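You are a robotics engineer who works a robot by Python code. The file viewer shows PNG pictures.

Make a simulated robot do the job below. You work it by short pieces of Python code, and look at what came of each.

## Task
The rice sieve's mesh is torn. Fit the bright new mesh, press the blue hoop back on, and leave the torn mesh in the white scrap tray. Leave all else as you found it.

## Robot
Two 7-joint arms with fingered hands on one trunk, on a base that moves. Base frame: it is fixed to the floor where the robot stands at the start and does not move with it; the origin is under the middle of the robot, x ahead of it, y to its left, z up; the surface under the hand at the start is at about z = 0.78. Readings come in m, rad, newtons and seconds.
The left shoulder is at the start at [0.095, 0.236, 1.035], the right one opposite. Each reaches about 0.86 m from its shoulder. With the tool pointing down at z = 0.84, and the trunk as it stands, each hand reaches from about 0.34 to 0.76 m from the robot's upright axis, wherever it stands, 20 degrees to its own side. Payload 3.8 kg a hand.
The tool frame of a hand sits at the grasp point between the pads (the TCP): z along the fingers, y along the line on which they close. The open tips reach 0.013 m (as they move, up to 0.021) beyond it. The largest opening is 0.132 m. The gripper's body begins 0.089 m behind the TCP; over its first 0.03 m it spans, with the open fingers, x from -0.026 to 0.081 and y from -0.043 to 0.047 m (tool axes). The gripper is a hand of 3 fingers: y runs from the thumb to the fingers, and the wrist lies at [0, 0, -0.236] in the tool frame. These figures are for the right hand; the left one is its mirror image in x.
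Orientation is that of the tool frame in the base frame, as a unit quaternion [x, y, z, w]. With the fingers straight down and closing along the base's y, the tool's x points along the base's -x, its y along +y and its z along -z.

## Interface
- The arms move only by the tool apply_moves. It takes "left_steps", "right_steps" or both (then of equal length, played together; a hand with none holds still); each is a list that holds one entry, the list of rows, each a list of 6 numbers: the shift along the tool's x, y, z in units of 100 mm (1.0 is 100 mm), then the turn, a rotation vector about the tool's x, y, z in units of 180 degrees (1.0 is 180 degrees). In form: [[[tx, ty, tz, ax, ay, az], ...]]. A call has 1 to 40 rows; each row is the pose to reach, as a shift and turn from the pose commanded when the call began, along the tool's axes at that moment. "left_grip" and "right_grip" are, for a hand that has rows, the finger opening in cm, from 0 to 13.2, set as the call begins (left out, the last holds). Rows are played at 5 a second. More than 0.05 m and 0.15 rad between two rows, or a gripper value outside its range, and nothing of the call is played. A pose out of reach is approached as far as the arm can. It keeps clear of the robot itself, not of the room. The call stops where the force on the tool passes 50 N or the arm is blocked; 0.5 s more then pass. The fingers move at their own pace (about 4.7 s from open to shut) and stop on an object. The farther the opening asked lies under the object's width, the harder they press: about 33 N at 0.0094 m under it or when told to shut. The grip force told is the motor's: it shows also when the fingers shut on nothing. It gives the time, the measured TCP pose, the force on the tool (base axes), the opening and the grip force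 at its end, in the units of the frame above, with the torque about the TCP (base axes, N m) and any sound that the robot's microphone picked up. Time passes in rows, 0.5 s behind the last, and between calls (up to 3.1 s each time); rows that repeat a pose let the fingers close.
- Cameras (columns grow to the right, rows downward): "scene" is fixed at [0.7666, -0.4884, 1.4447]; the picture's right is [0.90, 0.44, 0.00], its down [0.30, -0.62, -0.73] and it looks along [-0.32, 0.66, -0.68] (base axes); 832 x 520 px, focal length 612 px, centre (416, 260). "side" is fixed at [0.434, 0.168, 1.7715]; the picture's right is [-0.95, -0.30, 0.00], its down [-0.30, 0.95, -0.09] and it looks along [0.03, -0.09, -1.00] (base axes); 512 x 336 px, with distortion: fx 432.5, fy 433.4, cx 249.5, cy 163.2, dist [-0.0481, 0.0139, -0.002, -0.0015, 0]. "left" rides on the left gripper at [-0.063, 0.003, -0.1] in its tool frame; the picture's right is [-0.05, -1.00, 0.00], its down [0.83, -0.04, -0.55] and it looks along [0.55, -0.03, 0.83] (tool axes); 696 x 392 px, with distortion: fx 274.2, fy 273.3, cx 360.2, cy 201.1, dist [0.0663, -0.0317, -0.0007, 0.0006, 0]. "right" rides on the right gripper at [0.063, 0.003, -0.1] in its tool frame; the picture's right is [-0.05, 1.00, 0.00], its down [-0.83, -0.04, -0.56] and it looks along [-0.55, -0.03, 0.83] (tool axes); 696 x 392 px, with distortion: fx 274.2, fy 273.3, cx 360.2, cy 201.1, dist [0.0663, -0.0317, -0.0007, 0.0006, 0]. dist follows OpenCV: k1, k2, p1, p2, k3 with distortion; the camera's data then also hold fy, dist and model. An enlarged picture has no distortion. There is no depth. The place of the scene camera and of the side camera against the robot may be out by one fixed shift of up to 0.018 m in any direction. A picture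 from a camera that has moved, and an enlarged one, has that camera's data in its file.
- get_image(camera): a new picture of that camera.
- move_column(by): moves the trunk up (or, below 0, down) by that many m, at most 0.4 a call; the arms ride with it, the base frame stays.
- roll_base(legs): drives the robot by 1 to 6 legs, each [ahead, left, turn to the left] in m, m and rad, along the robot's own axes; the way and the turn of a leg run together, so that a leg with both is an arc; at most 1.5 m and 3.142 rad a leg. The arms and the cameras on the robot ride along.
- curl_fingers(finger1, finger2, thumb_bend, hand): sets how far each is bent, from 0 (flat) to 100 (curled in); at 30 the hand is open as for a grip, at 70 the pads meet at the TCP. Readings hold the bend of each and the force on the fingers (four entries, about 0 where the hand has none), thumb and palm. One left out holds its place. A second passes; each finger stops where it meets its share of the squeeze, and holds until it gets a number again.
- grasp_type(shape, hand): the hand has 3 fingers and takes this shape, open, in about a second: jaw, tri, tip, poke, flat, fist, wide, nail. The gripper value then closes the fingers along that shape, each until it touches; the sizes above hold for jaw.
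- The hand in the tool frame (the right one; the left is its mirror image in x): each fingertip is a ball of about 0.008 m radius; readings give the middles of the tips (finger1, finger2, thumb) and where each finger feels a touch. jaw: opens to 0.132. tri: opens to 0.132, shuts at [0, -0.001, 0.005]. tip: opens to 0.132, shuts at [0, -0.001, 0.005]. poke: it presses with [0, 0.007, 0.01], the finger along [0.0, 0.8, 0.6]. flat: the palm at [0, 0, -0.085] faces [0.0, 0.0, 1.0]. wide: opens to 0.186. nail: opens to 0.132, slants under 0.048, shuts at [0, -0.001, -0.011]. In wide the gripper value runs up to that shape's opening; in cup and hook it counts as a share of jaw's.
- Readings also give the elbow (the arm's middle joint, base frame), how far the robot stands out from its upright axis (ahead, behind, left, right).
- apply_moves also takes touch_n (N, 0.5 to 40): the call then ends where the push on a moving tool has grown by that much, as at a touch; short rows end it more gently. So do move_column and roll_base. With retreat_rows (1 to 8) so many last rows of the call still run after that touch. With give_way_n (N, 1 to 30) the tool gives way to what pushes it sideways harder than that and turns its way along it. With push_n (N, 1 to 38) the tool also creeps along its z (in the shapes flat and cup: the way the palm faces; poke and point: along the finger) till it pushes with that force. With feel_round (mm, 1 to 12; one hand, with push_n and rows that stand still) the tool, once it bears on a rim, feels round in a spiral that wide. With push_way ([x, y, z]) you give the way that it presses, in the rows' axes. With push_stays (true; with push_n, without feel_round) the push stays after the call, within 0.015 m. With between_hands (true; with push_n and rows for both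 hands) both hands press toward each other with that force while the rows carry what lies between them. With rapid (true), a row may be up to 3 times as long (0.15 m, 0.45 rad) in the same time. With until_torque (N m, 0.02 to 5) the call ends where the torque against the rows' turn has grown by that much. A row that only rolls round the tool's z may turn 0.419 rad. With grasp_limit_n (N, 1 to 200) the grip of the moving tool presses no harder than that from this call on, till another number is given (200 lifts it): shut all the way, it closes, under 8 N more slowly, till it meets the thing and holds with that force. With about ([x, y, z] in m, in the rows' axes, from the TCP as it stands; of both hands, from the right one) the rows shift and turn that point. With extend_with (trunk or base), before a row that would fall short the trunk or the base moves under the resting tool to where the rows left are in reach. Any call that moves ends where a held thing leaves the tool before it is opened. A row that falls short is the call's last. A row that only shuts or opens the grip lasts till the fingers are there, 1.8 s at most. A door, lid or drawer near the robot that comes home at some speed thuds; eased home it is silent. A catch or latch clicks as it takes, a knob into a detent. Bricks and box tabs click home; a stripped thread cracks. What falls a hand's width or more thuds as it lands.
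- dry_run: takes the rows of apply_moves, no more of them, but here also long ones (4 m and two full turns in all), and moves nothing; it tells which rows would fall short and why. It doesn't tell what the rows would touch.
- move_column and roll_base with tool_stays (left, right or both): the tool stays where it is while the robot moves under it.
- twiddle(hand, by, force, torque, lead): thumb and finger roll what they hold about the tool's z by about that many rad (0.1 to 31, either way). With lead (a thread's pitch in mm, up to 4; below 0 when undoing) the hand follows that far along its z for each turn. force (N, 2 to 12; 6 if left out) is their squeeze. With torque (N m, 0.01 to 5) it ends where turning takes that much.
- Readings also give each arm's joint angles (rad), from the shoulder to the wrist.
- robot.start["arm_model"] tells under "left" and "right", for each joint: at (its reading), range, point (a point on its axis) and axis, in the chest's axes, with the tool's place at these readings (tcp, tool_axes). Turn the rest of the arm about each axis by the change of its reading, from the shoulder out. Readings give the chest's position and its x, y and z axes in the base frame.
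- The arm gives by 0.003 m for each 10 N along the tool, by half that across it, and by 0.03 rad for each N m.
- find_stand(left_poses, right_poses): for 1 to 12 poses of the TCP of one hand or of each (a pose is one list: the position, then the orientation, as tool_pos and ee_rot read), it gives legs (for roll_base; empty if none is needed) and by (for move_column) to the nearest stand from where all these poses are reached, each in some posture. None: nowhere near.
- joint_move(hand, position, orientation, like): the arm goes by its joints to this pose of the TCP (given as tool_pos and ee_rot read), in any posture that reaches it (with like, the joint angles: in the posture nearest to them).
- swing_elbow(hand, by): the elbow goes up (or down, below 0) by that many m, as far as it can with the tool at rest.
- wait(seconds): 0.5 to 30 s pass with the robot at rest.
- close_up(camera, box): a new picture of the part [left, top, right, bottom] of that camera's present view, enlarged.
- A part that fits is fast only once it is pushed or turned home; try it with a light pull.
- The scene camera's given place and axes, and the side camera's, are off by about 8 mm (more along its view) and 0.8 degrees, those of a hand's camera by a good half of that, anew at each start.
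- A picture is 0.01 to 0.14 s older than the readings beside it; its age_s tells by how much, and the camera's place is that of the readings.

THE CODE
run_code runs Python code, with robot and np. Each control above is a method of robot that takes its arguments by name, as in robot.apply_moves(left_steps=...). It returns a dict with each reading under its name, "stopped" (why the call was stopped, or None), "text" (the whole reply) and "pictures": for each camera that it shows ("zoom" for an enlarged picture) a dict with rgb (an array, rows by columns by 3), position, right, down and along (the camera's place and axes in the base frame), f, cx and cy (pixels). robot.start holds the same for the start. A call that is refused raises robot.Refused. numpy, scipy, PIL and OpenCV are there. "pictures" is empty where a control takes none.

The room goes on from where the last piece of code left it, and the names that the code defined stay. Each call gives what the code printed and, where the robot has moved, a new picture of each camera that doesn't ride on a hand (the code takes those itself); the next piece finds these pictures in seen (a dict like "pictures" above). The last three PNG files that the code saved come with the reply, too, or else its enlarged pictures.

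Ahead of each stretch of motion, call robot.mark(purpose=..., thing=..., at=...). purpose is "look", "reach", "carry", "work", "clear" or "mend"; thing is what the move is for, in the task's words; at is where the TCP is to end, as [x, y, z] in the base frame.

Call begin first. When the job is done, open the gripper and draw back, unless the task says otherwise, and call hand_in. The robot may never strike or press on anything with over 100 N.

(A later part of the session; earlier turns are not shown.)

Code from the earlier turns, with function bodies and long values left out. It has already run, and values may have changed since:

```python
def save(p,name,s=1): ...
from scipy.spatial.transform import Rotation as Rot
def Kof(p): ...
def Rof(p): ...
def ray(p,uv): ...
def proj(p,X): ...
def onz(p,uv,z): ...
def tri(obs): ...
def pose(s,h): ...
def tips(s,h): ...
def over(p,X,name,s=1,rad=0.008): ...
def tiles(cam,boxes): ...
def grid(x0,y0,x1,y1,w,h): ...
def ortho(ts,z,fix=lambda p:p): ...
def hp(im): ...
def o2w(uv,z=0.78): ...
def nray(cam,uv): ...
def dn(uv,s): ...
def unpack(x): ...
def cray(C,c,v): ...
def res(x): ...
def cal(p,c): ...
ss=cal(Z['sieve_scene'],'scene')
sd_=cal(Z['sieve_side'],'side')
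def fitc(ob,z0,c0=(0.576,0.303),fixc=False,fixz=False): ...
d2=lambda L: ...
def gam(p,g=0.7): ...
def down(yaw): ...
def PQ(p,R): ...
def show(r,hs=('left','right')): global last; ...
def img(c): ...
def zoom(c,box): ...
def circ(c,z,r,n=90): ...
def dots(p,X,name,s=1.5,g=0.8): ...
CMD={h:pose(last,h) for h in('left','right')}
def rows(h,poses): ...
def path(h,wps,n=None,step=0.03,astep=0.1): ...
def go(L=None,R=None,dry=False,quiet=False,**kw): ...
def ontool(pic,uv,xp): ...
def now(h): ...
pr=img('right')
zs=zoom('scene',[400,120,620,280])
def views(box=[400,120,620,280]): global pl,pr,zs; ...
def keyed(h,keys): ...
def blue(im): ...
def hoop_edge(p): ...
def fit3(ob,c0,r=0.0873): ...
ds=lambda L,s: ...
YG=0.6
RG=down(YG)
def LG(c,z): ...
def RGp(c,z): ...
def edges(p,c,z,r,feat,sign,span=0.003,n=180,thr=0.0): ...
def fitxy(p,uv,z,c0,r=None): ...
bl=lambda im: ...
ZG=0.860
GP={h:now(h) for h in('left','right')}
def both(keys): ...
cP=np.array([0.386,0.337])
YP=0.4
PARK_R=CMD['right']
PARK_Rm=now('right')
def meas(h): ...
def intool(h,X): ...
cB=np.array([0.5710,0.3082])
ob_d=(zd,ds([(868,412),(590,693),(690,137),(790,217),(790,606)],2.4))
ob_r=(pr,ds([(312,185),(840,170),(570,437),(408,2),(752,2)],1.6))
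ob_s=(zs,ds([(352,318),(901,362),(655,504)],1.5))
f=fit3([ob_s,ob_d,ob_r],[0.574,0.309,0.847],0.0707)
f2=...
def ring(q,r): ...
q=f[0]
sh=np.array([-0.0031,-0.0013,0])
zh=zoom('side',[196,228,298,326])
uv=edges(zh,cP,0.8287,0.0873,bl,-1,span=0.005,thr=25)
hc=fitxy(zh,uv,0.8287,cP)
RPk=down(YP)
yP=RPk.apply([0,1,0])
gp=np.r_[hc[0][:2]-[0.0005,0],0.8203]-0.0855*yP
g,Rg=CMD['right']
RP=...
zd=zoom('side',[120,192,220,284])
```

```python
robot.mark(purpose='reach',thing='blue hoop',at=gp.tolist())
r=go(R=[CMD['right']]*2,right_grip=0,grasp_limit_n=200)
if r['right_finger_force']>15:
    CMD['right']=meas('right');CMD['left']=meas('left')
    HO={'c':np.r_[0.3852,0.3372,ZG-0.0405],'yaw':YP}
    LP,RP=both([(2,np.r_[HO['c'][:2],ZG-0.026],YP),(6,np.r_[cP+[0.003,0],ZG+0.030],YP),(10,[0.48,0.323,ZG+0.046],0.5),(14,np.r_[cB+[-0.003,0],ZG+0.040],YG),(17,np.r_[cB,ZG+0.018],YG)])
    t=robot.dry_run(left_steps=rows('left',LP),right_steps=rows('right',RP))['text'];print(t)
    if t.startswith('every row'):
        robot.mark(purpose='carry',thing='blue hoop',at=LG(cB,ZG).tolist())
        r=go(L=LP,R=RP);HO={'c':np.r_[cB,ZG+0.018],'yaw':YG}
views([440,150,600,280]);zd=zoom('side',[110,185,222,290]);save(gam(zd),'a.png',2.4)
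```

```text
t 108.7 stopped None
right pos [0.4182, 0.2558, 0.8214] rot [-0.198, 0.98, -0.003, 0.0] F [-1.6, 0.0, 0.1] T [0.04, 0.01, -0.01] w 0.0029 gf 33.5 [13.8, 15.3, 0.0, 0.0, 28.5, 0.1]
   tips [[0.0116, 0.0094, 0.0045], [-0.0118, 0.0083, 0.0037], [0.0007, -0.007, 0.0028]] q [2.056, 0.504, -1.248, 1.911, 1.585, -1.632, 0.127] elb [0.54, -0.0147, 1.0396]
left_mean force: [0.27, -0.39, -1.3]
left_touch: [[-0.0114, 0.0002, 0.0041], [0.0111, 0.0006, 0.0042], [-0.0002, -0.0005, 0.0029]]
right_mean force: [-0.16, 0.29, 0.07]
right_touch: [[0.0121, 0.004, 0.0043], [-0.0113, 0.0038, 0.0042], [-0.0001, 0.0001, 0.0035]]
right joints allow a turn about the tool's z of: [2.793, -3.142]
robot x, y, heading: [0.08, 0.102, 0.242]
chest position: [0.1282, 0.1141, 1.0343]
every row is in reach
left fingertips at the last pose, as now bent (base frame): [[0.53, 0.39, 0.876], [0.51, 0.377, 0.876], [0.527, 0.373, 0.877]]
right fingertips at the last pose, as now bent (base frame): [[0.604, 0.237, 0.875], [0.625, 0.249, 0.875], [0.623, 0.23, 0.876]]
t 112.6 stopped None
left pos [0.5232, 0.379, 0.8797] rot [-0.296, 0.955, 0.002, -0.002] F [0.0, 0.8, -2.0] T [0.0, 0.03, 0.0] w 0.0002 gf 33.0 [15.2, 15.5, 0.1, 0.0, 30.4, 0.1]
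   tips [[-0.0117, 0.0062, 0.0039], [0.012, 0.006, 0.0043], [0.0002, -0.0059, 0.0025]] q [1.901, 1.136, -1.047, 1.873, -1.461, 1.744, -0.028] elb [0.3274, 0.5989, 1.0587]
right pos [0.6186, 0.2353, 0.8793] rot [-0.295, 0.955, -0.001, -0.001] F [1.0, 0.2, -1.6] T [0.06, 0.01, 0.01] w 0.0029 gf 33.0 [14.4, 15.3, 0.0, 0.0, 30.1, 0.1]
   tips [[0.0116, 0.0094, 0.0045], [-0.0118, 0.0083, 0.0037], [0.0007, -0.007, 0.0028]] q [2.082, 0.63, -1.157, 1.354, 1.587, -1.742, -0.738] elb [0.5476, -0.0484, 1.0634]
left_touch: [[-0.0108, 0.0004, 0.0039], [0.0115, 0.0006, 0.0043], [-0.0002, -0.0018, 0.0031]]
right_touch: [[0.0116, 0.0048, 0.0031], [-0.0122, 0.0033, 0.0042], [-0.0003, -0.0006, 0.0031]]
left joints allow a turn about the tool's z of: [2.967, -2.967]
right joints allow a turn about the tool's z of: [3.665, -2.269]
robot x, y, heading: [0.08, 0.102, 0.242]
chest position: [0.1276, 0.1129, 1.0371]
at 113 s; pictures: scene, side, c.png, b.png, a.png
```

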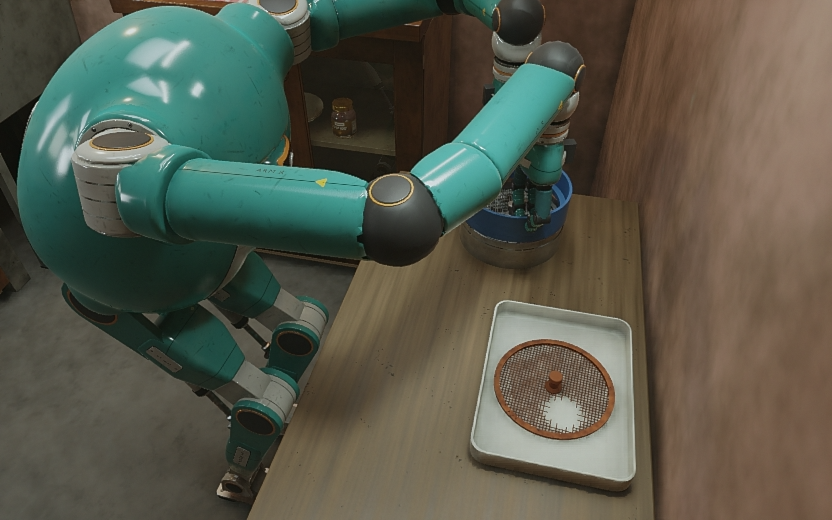

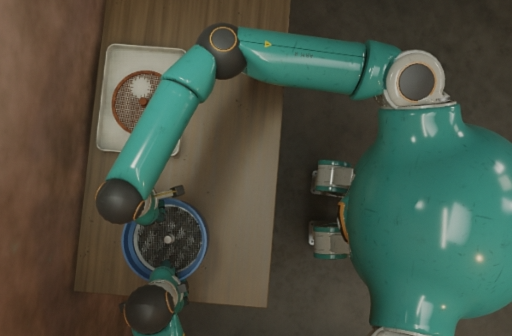

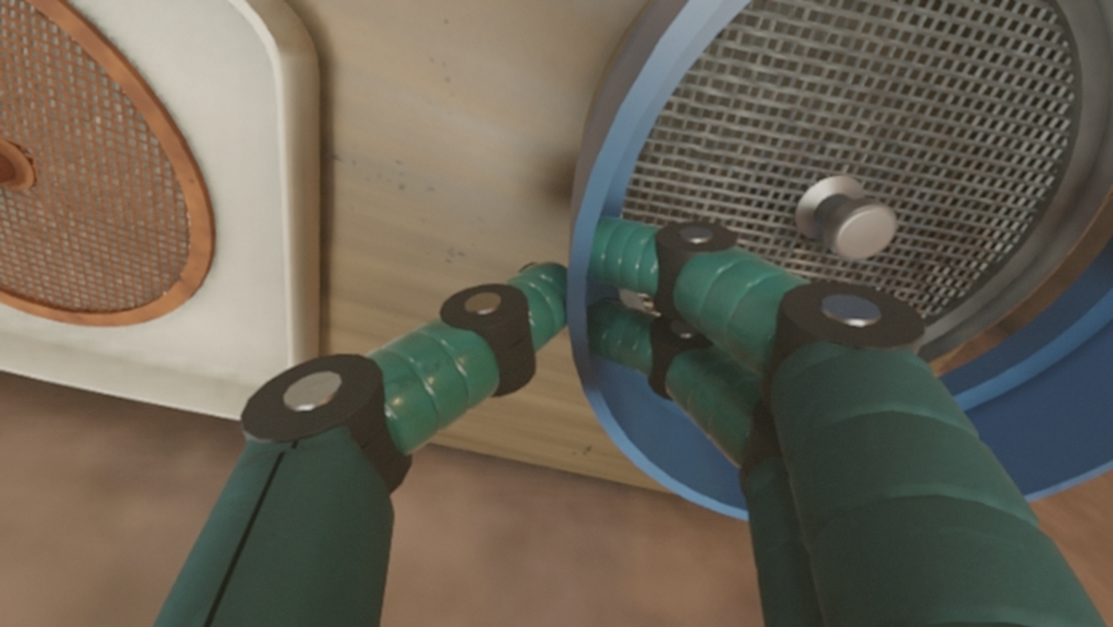

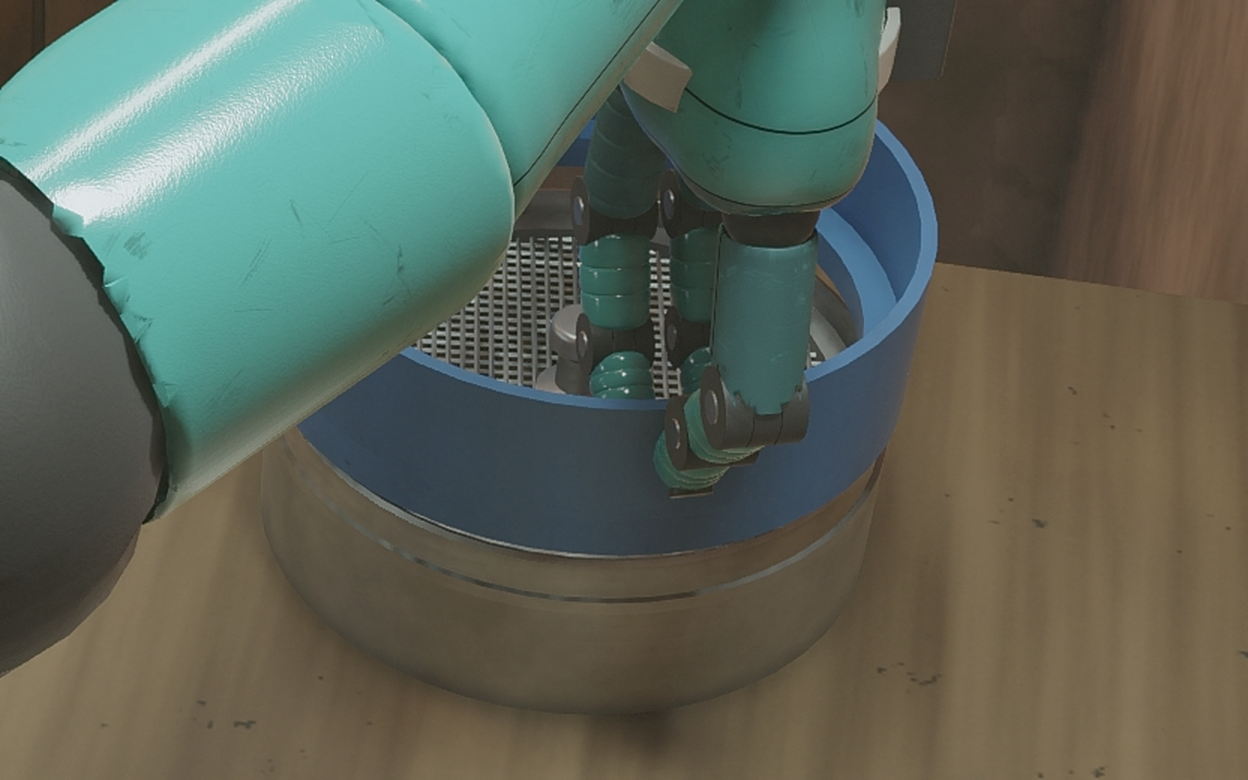

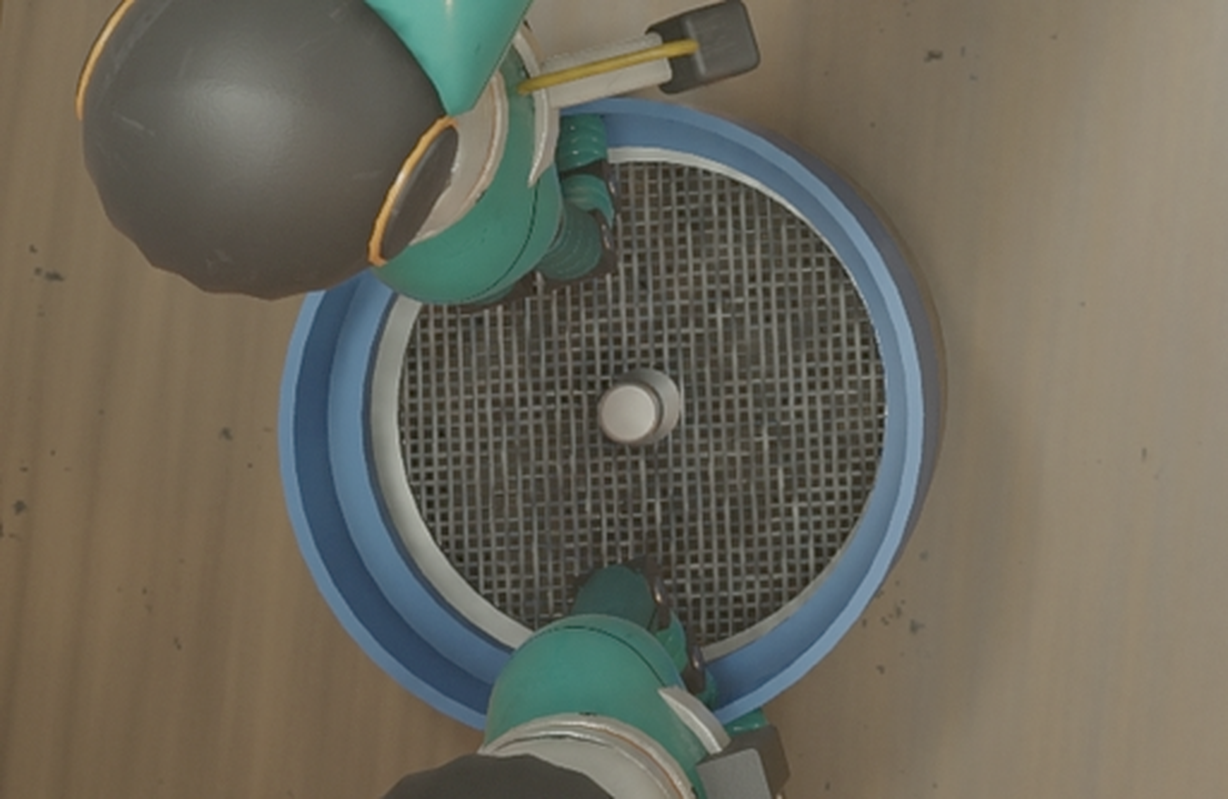

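```python
for z in(0.886,0.8875,0.889):
    print(z,[(nm,fitxy(p,edges(p,cB,z,0.0873,bl,-1,thr=22),z,cB,0.0874)) for nm,p in(('scene',zs),('side',zd))])
bn=lambda im: blue(im)*255
for z in(0.839,0.841,0.843):
    uv=edges(zs,cB,z,0.0873,bn,-1,thr=15,span=0.004);uv=uv[uv[:,1]>290];print('bottom',z,fitxy(zs,uv,z,cB,0.0874))
uv=edges(ss,(0.5765,0.3033),0.8223,0.0873,bn,-1,thr=15,span=0.004);uv=uv[uv[:,1]>330];print('bottom at start',fitxy(ss,uv,0.8223,cB,0.0874))
print('start top',[fitxy(p,edges(p,(0.5765,0.3033),0.869,0.0873,bl,-1,thr=22),0.869,cB,0.0874) for p in(ss,sd_)])
print(GP['left'][0],GP['right'][0],now('left')[0],now('right')[0])
```

```text
0.886 [('scene', (array([0.5704, 0.3105]), 65, 0.00013)), ('side', (array([0.5716, 0.3083]), 132, 0.00011))]
0.8875 [('scene', (array([0.5707, 0.3087]), 66, 0.00013)), ('side', (array([0.5714, 0.3081]), 131, 0.0001))]
0.889 [('scene', (array([0.571 , 0.3068]), 66, 0.00013)), ('side', (array([0.5713, 0.3079]), 130, 0.00017))]
bottom 0.839 (array([0.5703, 0.3098]), 65, 0.00018)
bottom 0.841 (array([0.5708, 0.3076]), 63, 0.00022)
bottom 0.843 (array([0.5714, 0.3054]), 58, 0.00022)
bottom at start (array([0.5765, 0.3024]), 65, 0.00011)
start top [(array([0.5763, 0.3036]), 180, 0.0001), (array([0.5768, 0.3033]), 180, 0.0001)]
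[0.5232 0.3809 0.8592] [0.6201 0.2379 0.8599] [0.5247 0.3788 0.8785] [0.6191 0.2351 0.8778]
at 113 s; pictures: none, as the robot has not moved
```

```python
def vert(dz):
    return dict(L=[(CMD['left'][0]+[0,0,d],CMD['left'][1]) for d in dz],R=[(CMD['right'][0]+[0,0,d],CMD['right'][1]) for d in dz])
robot.mark(purpose='work',thing='blue hoop',at=LG(cB,ZG).tolist())
r=go(**vert([-0.003,-0.006,-0.009,-0.012,-0.015,-0.018,-0.020,-0.0215,-0.023,-0.0245,-0.026,-0.027]),touch_n=17)
views([440,150,600,280])
```

```text
t 115.2 stopped None
left pos [0.5242, 0.3787, 0.8583] rot [-0.297, 0.955, 0.002, 0.001] F [0.8, 0.0, 9.1] T [0.04, 0.01, 0.0] w 0.0002 gf 32.4 [16.7, 17.0, 0.0, 0.1, 33.4, 0.0]
   tips [[-0.0117, 0.0062, 0.0039], [0.012, 0.006, 0.0043], [0.0002, -0.0059, 0.0025]] q [1.859, 1.133, -1.061, 1.885, -1.503, 1.707, -0.03] elb [0.3278, 0.6007, 1.0533]
right pos [0.62, 0.2368, 0.8594] rot [-0.295, 0.955, -0.001, 0.003] F [0.4, -0.1, 13.7] T [0.03, 0.01, 0.01] w 0.0031 gf 32.5 [16.1, 17.5, 0.1, 0.1, 34.4, 0.1]
   tips [[0.0118, 0.008, 0.0039], [-0.0118, 0.0083, 0.0037], [0.0007, -0.007, 0.0028]] q [2.049, 0.623, -1.166, 1.363, 1.557, -1.71, -0.738] elb [0.5479, -0.051, 1.0494]
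left_touch: [[-0.0111, 0.0008, 0.0034], [0.0113, 0.0004, 0.0039], [-0.0002, -0.0015, 0.0032]]
right_touch: [[0.0114, 0.004, 0.0037], [-0.0112, 0.0028, 0.0045], [0.0002, -0.0009, 0.0027]]
left joints allow a turn about the tool's z of: [2.967, -2.967]
right joints allow a turn about the tool's z of: [3.665, -2.269]
robot x, y, heading: [0.08, 0.102, 0.242]
chest position: [0.1265, 0.114, 1.038]
heard: snap
at 115 s; pictures: scene, side, a.png, c.png, b.png
```

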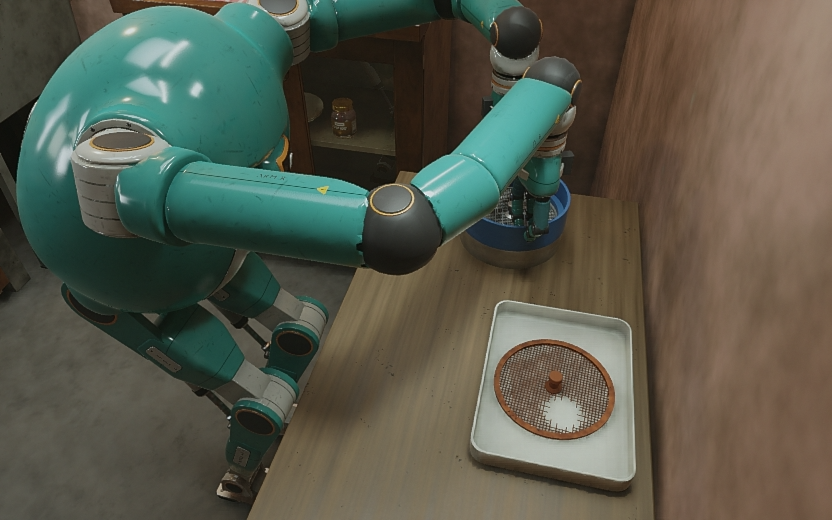

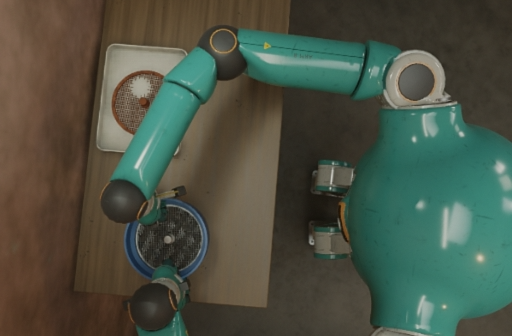

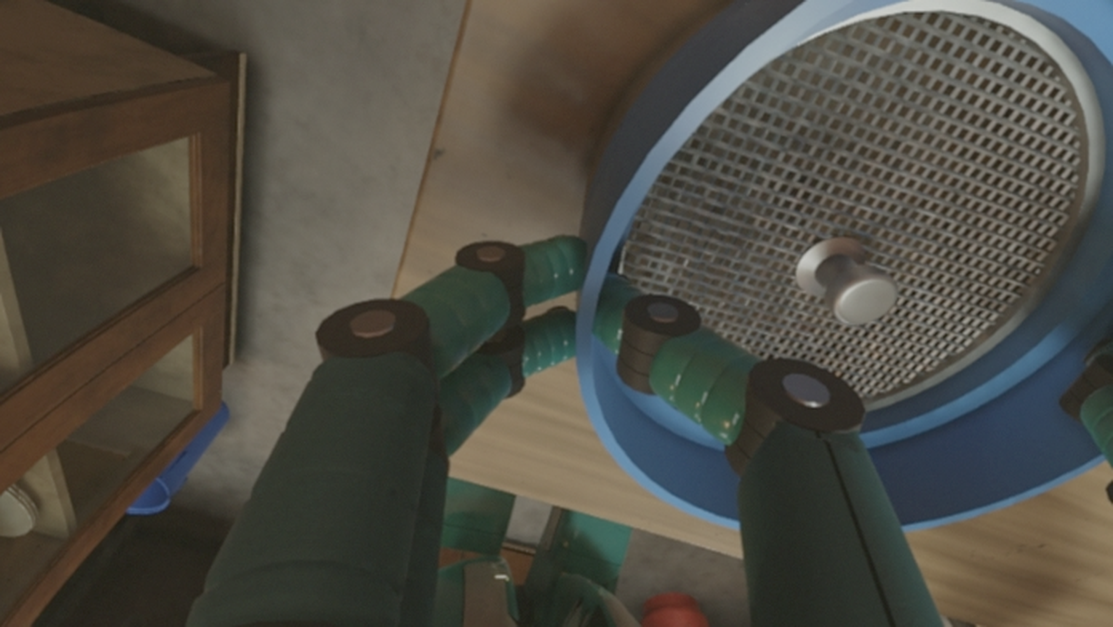

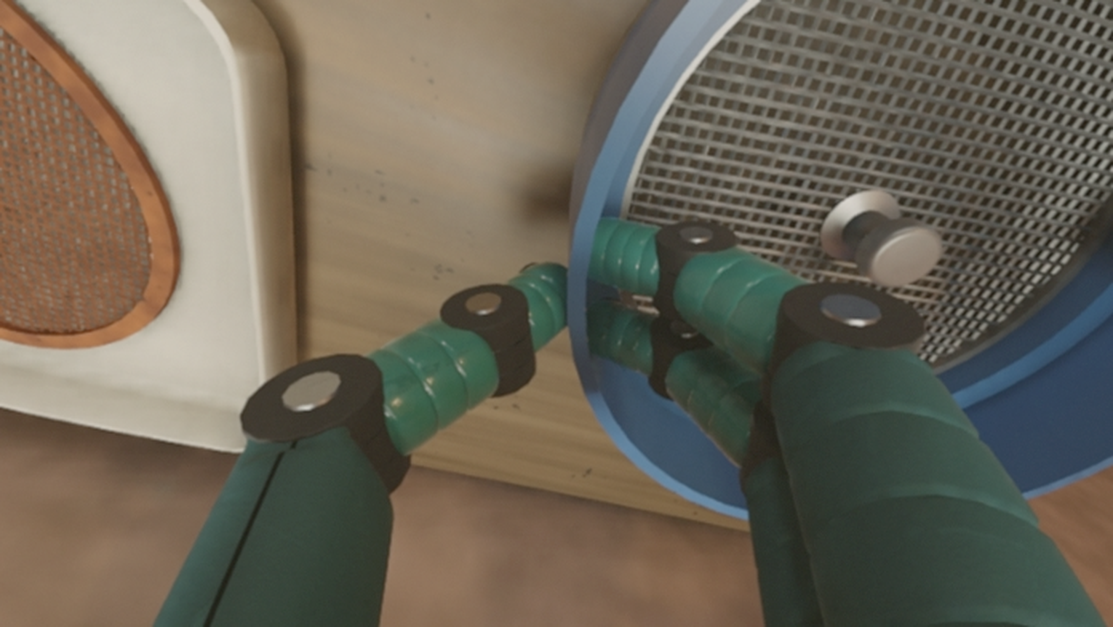

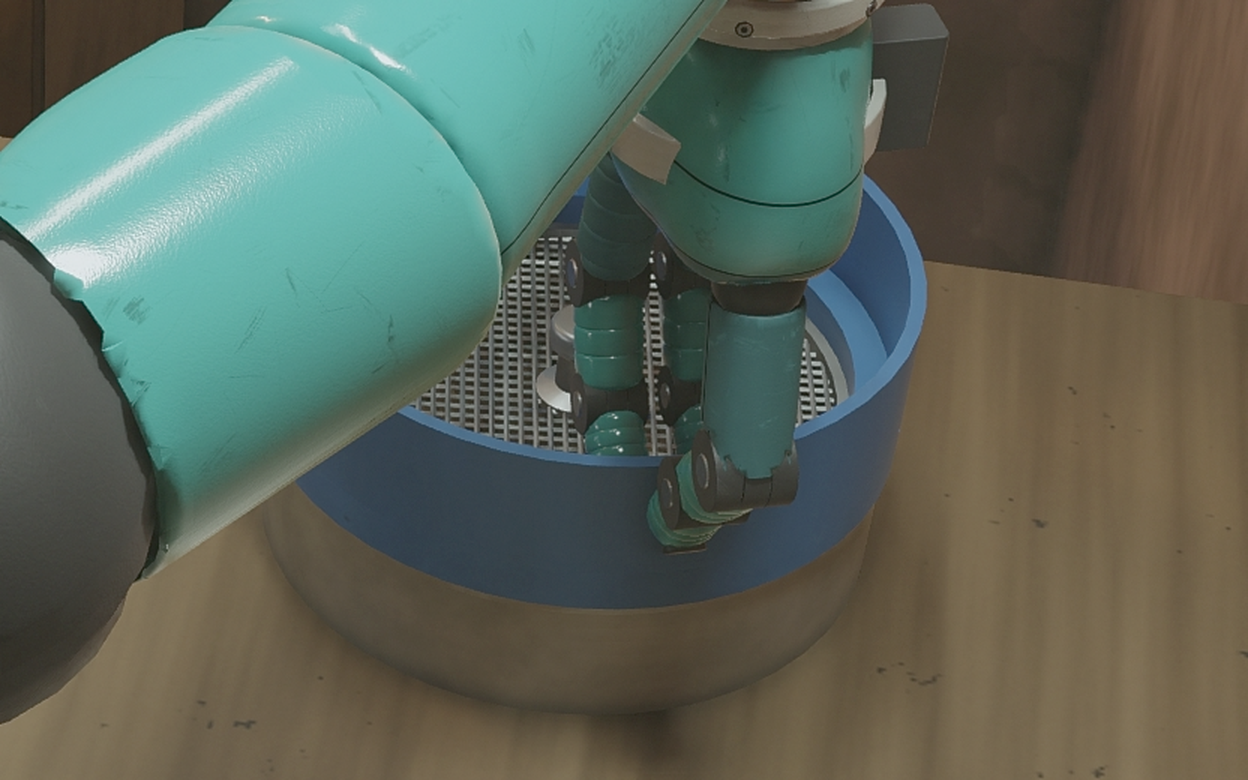

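```python
print(CMD['left'][0],CMD['right'][0])
zs0=zs
robot.mark(purpose='work',thing='blue hoop',at=LG(cB,ZG+0.003).tolist())
r=go(**vert([0.003,0.006,0.008,0.010,0.0115,0.013]))
views([440,150,600,280])
save(np.concatenate([gam(zs0)[330:,160:400],gam(zs)[330:,400:640]],1),'a.png',2.5)
```

```text
[0.5236 0.3789 0.8519] [0.6192 0.2361 0.8524]
t 117.0 stopped None
left pos [0.524, 0.3785, 0.8631] rot [-0.297, 0.955, 0.002, -0.002] F [0.9, -2.1, -3.3] T [0.01, 0.06, 0.01] w 0.0002 gf 33.4 [15.1, 15.2, 0.0, 0.1, 32.4, 0.0]
   tips [[-0.0117, 0.0062, 0.0039], [0.012, 0.006, 0.0043], [0.0002, -0.0059, 0.0025]] q [1.873, 1.134, -1.054, 1.883, -1.485, 1.723, -0.026] elb [0.3263, 0.5968, 1.0546]
right pos [0.6183, 0.2367, 0.8642] rot [-0.296, 0.955, -0.003, 0.0] F [-1.3, 1.6, -3.1] T [0.04, -0.01, -0.03] w 0.0024 gf 32.8 [14.3, 16.0, 0.1, 0.1, 28.6, 0.1]
   tips [[0.0119, 0.0091, 0.0033], [-0.0118, 0.0083, 0.0037], [0.0007, -0.007, 0.0028]] q [2.075, 0.632, -1.183, 1.363, 1.587, -1.71, -0.737] elb [0.5505, -0.0539, 1.0578]
left_touch: [[-0.0107, 0.001, 0.0047], [0.0113, 0.0003, 0.004], [-0.0006, -0.0016, 0.0029]]
right_touch: [[0.0116, 0.004, 0.0039], [-0.0121, 0.0027, 0.0043], [-0.0004, -0.0012, 0.0021]]
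left joints allow a turn about the tool's z of: [2.967, -2.967]
right joints allow a turn about the tool's z of: [3.665, -2.269]
robot x, y, heading: [0.08, 0.102, 0.242]
chest position: [0.1272, 0.115, 1.0356]
at 117 s; pictures: scene, side, c.png, b.png, a.png
```

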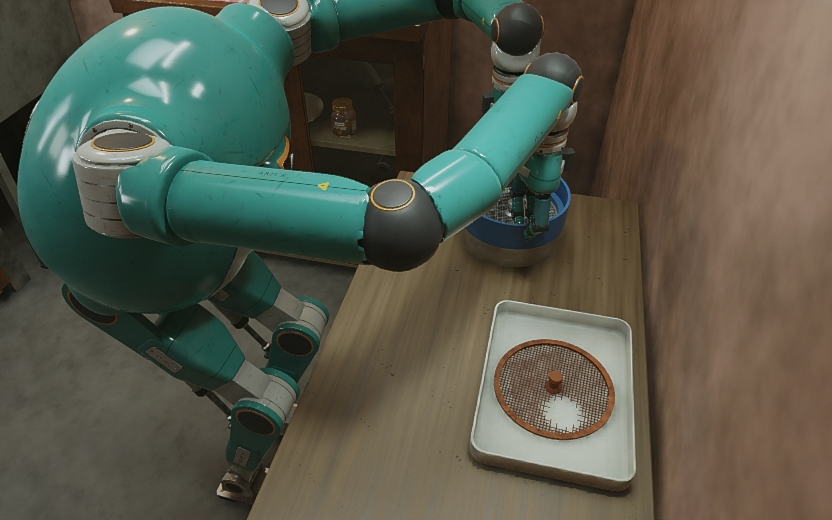

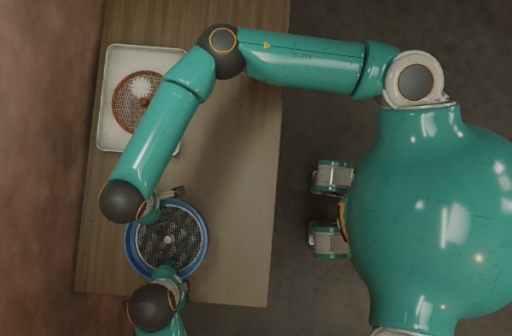

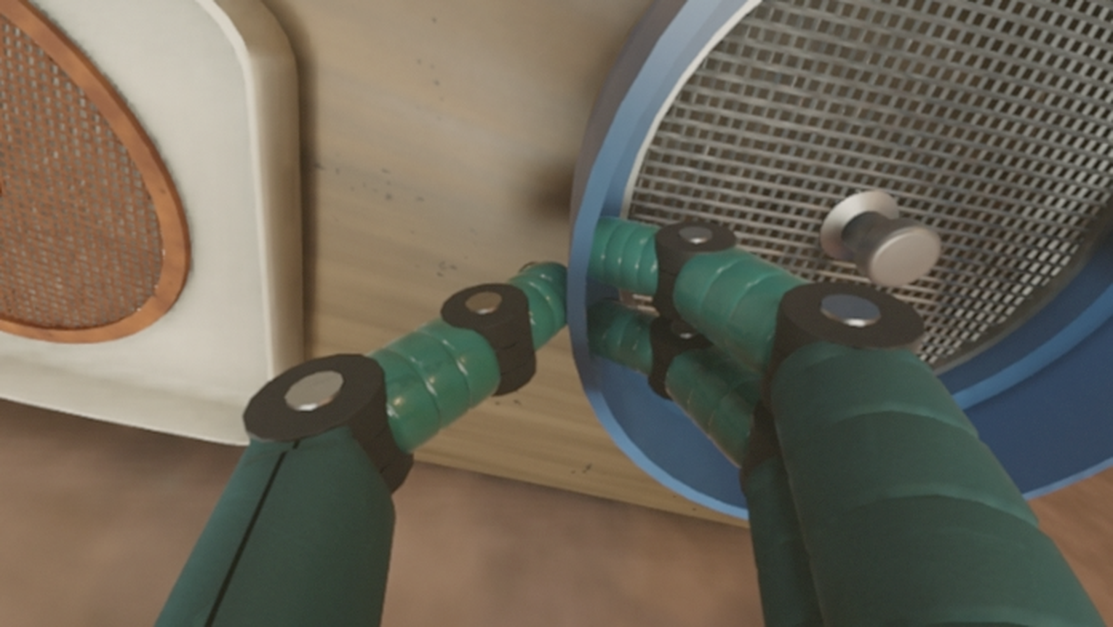

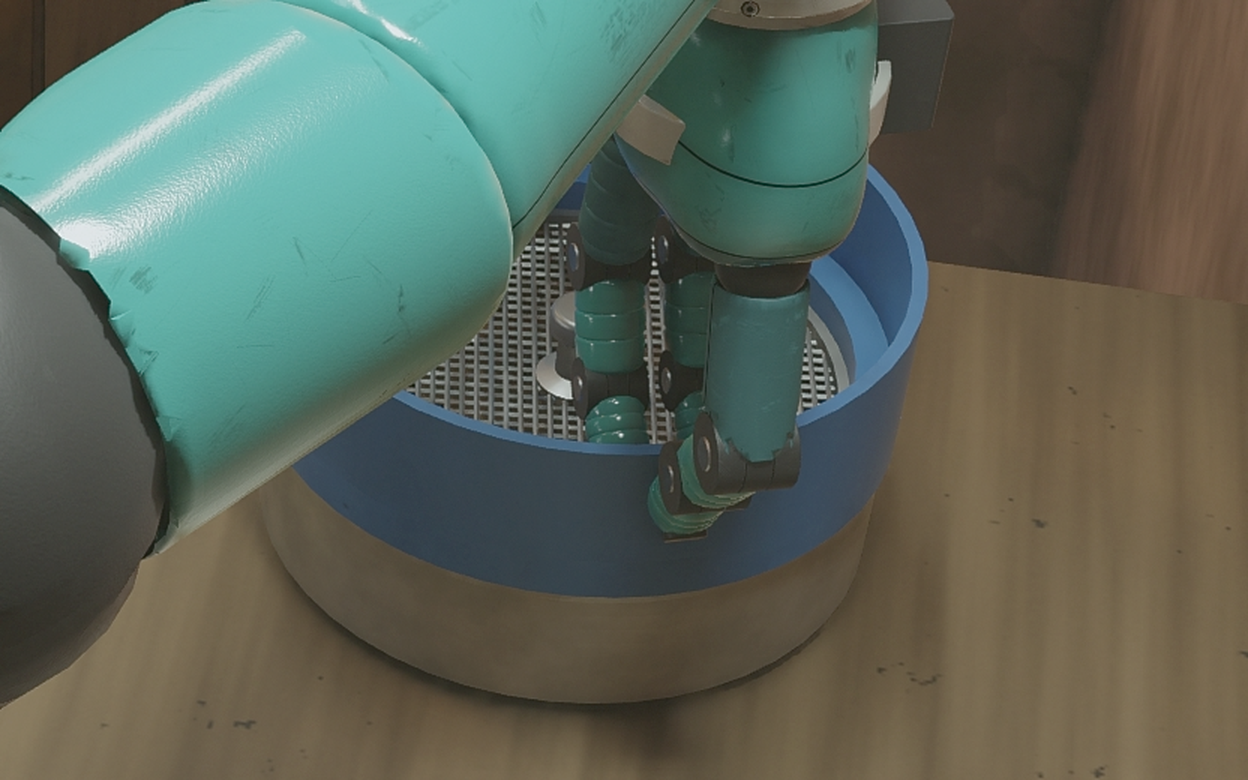

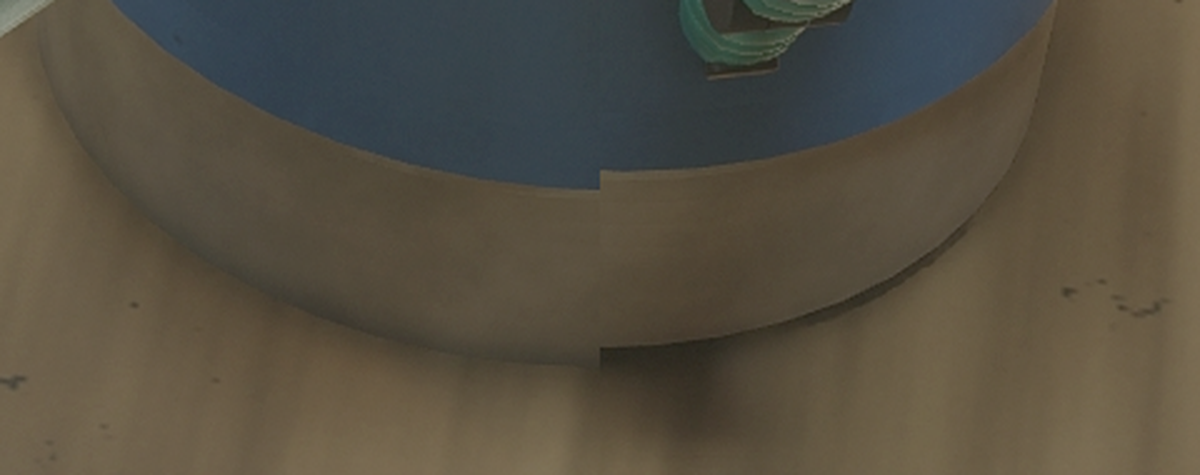

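```python
robot.mark(purpose='carry',thing='rice sieve',at=LG(cB,ZG).tolist())
r=go(**vert([-0.002,-0.004,-0.0055,-0.0065]))
if r['left_contact_force'][2]+r['right_contact_force'][2]>-4:
    CMD['left']=meas('left');CMD['right']=meas('right');a,Ra=CMD['left'];b,Rb=CMD['right']
    eL=np.array([0.44,0.45,0.975]);eR=np.array([0.53,0.12,0.975])
    LP=keyed('left',[(2,a+[0,0,0.001],Ra),(6,a+[-0.002,0.002,0.045],Ra),(12,eL,down(0.45))]);RP=keyed('right',[(2,b+[0,0,0.001],Rb),(6,b+[-0.002,-0.002,0.045],Rb),(12,eR,down(0.45))])
    t=robot.dry_run(left_steps=rows('left',LP),right_steps=rows('right',RP))['text'];print(t)
    if t.startswith('every row'):
        robot.mark(purpose='clear',thing='blue hoop',at=eL.tolist())
        r=go(L=LP,R=RP,left_grip=7,right_grip=7)
s2=zoom('scene',[440,150,600,280]);save(gam(s2),'a.png',1.5)
zd=zoom('side',[110,185,222,290]);save(gam(zd),'b.png',2)
save(gam(zoom('scene',[450,280,670,500])),'c.png',1.2)
print([fitxy(p,edges(p,cB,0.869,0.0873,bl,-1,thr=22),0.869,cB,0.0874) for p in(s2,zd)])
```

```text
t 117.9 stopped None
left pos [0.5233, 0.3788, 0.8603] rot [-0.297, 0.955, 0.002, -0.002] F [0.6, -1.0, -2.8] T [-0.01, 0.0, -0.02] w 0.0002 gf 33.4 [15.5, 15.3, 0.0, 0.1, 32.1, 0.0]
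   tips [[-0.0117, 0.0062, 0.0039], [0.012, 0.006, 0.0043], [0.0002, -0.0059, 0.0025]] q [1.866, 1.134, -1.056, 1.885, -1.494, 1.716, -0.026] elb [0.3277, 0.6008, 1.0519]
right pos [0.6193, 0.2372, 0.8593] rot [-0.296, 0.955, -0.002, 0.0] F [-2.0, 1.4, 0.5] T [0.06, -0.02, 0.01] w 0.0024 gf 33.2 [15.0, 16.8, 0.0, 0.0, 28.8, 0.0]
   tips [[0.0119, 0.0091, 0.0033], [-0.0118, 0.0083, 0.0037], [0.0007, -0.007, 0.0028]] q [2.066, 0.628, -1.185, 1.365, 1.58, -1.703, -0.737] elb [0.5494, -0.0506, 1.0577]
left_touch: [[-0.0111, 0.0012, 0.0041], [0.0103, 0.0002, 0.0033], [0.0, -0.0012, 0.0025]]
right_touch: [[0.0122, 0.0037, 0.0043], [-0.0117, 0.0035, 0.0042], [-0.0001, -0.0012, 0.003]]
left joints allow a turn about the tool's z of: [2.967, -2.967]
right joints allow a turn about the tool's z of: [3.665, -2.269]
robot x, y, heading: [0.08, 0.1021, 0.242]
chest position: [0.1267, 0.115, 1.0357]
every row is in reach
left fingertips at the last pose, as now bent (base frame): [[0.447, 0.46, 0.97], [0.426, 0.45, 0.971], [0.442, 0.443, 0.972]]
right fingertips at the last pose, as now bent (base frame): [[0.515, 0.121, 0.97], [0.537, 0.131, 0.97], [0.533, 0.112, 0.971]]
t 122.0 stopped None
left pos [0.4391, 0.4491, 0.9753] rot [-0.225, 0.974, -0.003, -0.001] F [-0.2, -0.4, 1.1] T [0.02, 0.02, 0.01] w 0.0691 gf 0.2 [0.0, 0.1, 0.0, 0.0, 0.0, 0.1]
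   tips [[-0.0112, 0.0412, 0.0048], [0.0115, 0.0427, 0.0038], [0.0001, -0.0439, 0.004]] q [2.023, 1.501, -0.956, 2.03, -1.173, 1.847, -0.269] elb [0.231, 0.6442, 1.1161]
right pos [0.5287, 0.1185, 0.9733] rot [-0.221, 0.975, 0.001, 0.002] F [0.1, 0.6, -0.5] T [-0.01, 0.04, 0.0] w 0.0701 gf 0.0 [0.1, 0.0, 0.1, 0.0, 0.0, 0.0]
   tips [[0.0121, 0.043, 0.0048], [-0.0123, 0.043, 0.0041], [-0.0002, -0.0447, 0.0036]] q [2.255, 1.056, -1.148, 1.92, 1.941, -1.763, -0.342] elb [0.5297, -0.1756, 1.1406]
left joints allow a turn about the tool's z of: [2.793, -3.316]
right joints allow a turn about the tool's z of: [3.491, -2.618]
robot x, y, heading: [0.08, 0.102, 0.242]
chest position: [0.1283, 0.1135, 1.0354]
[(array([0.5704, 0.3093]), 180, 0.0001), (array([0.5709, 0.309 ]), 180, 0.0001)]
at 122 s; pictures: scene, side, a.png, b.png, c.png
```

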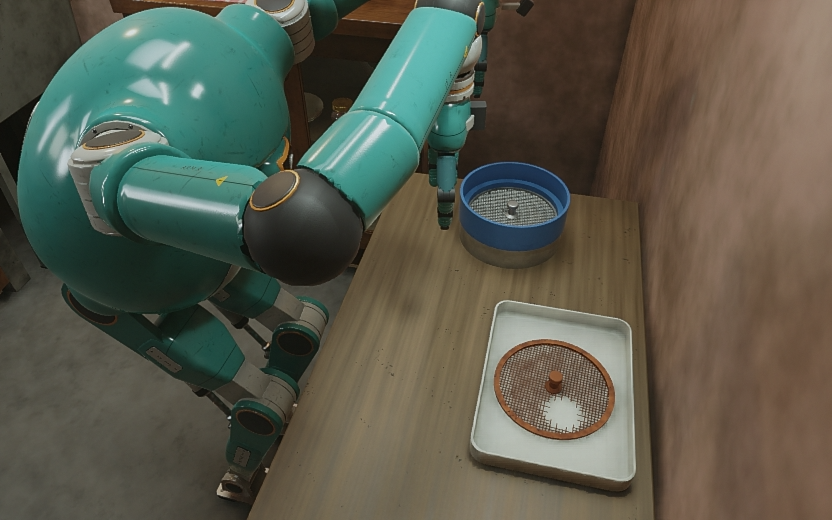

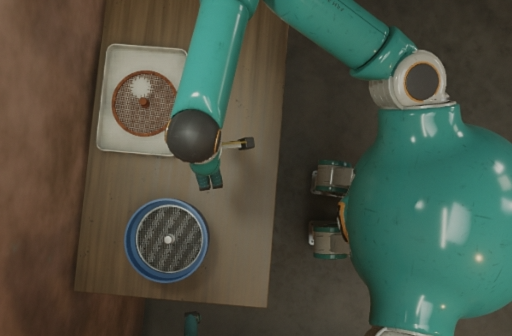

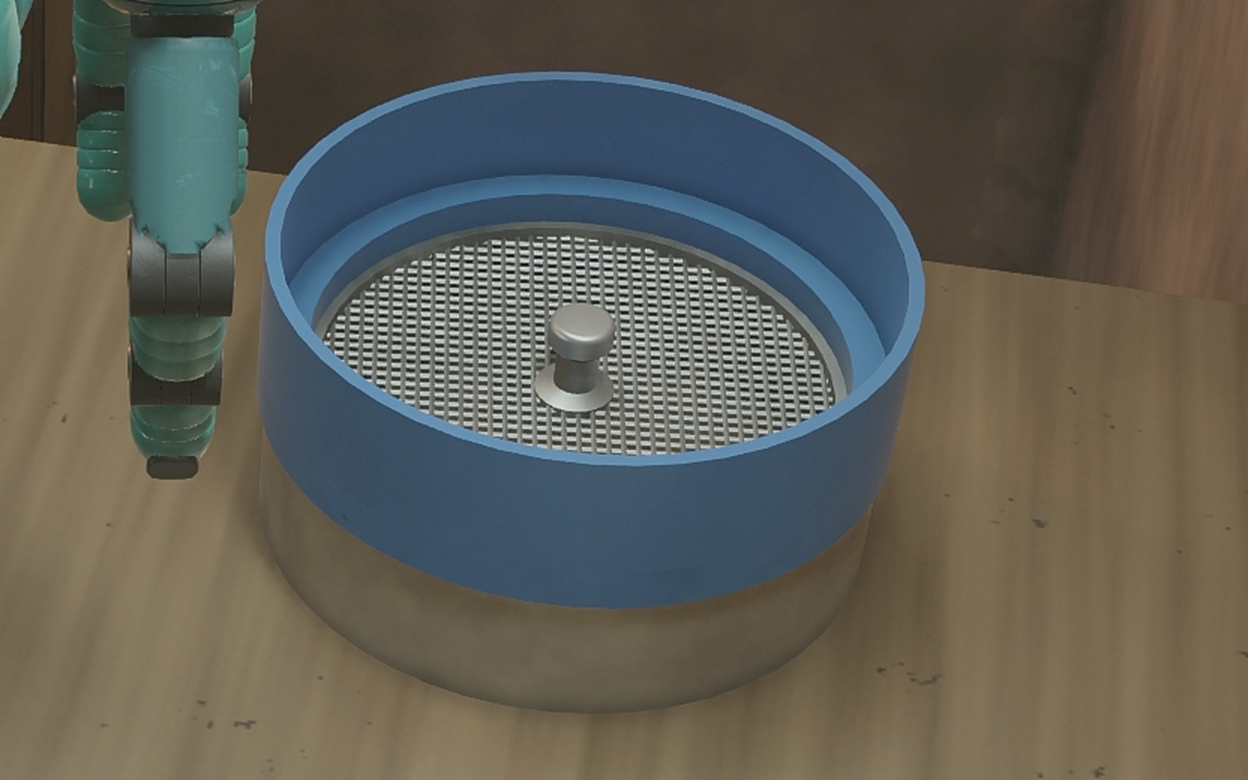

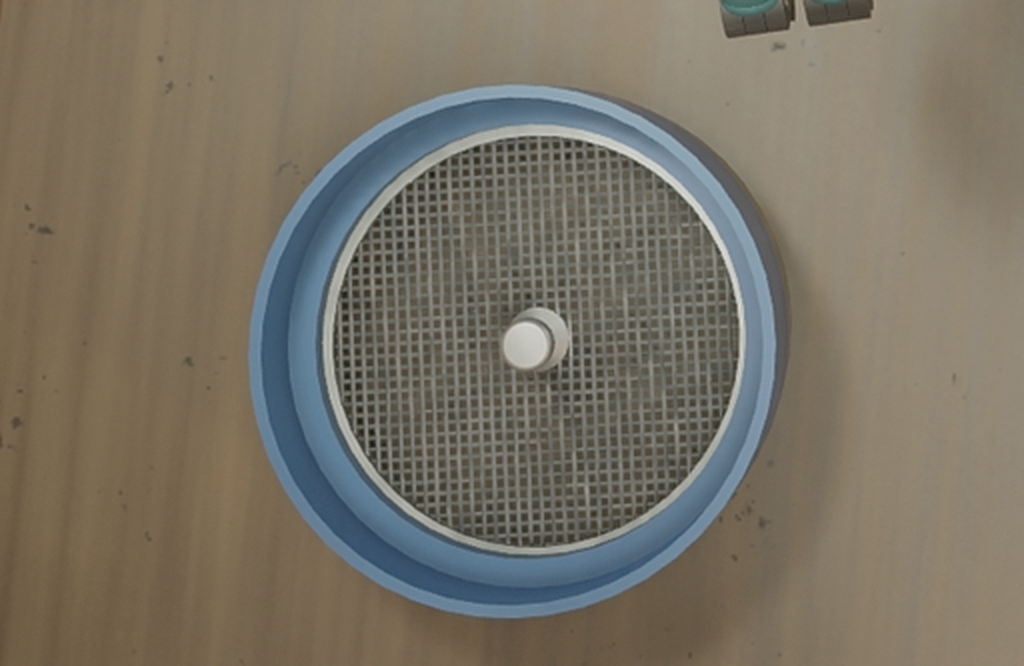

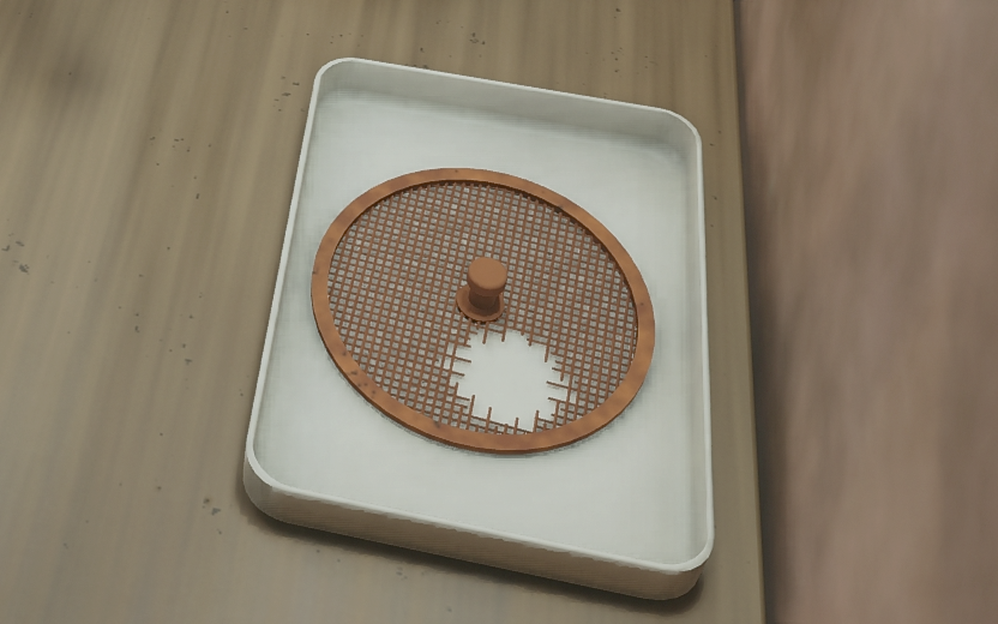

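Request:
hand_in()

```text
Handed in.
```

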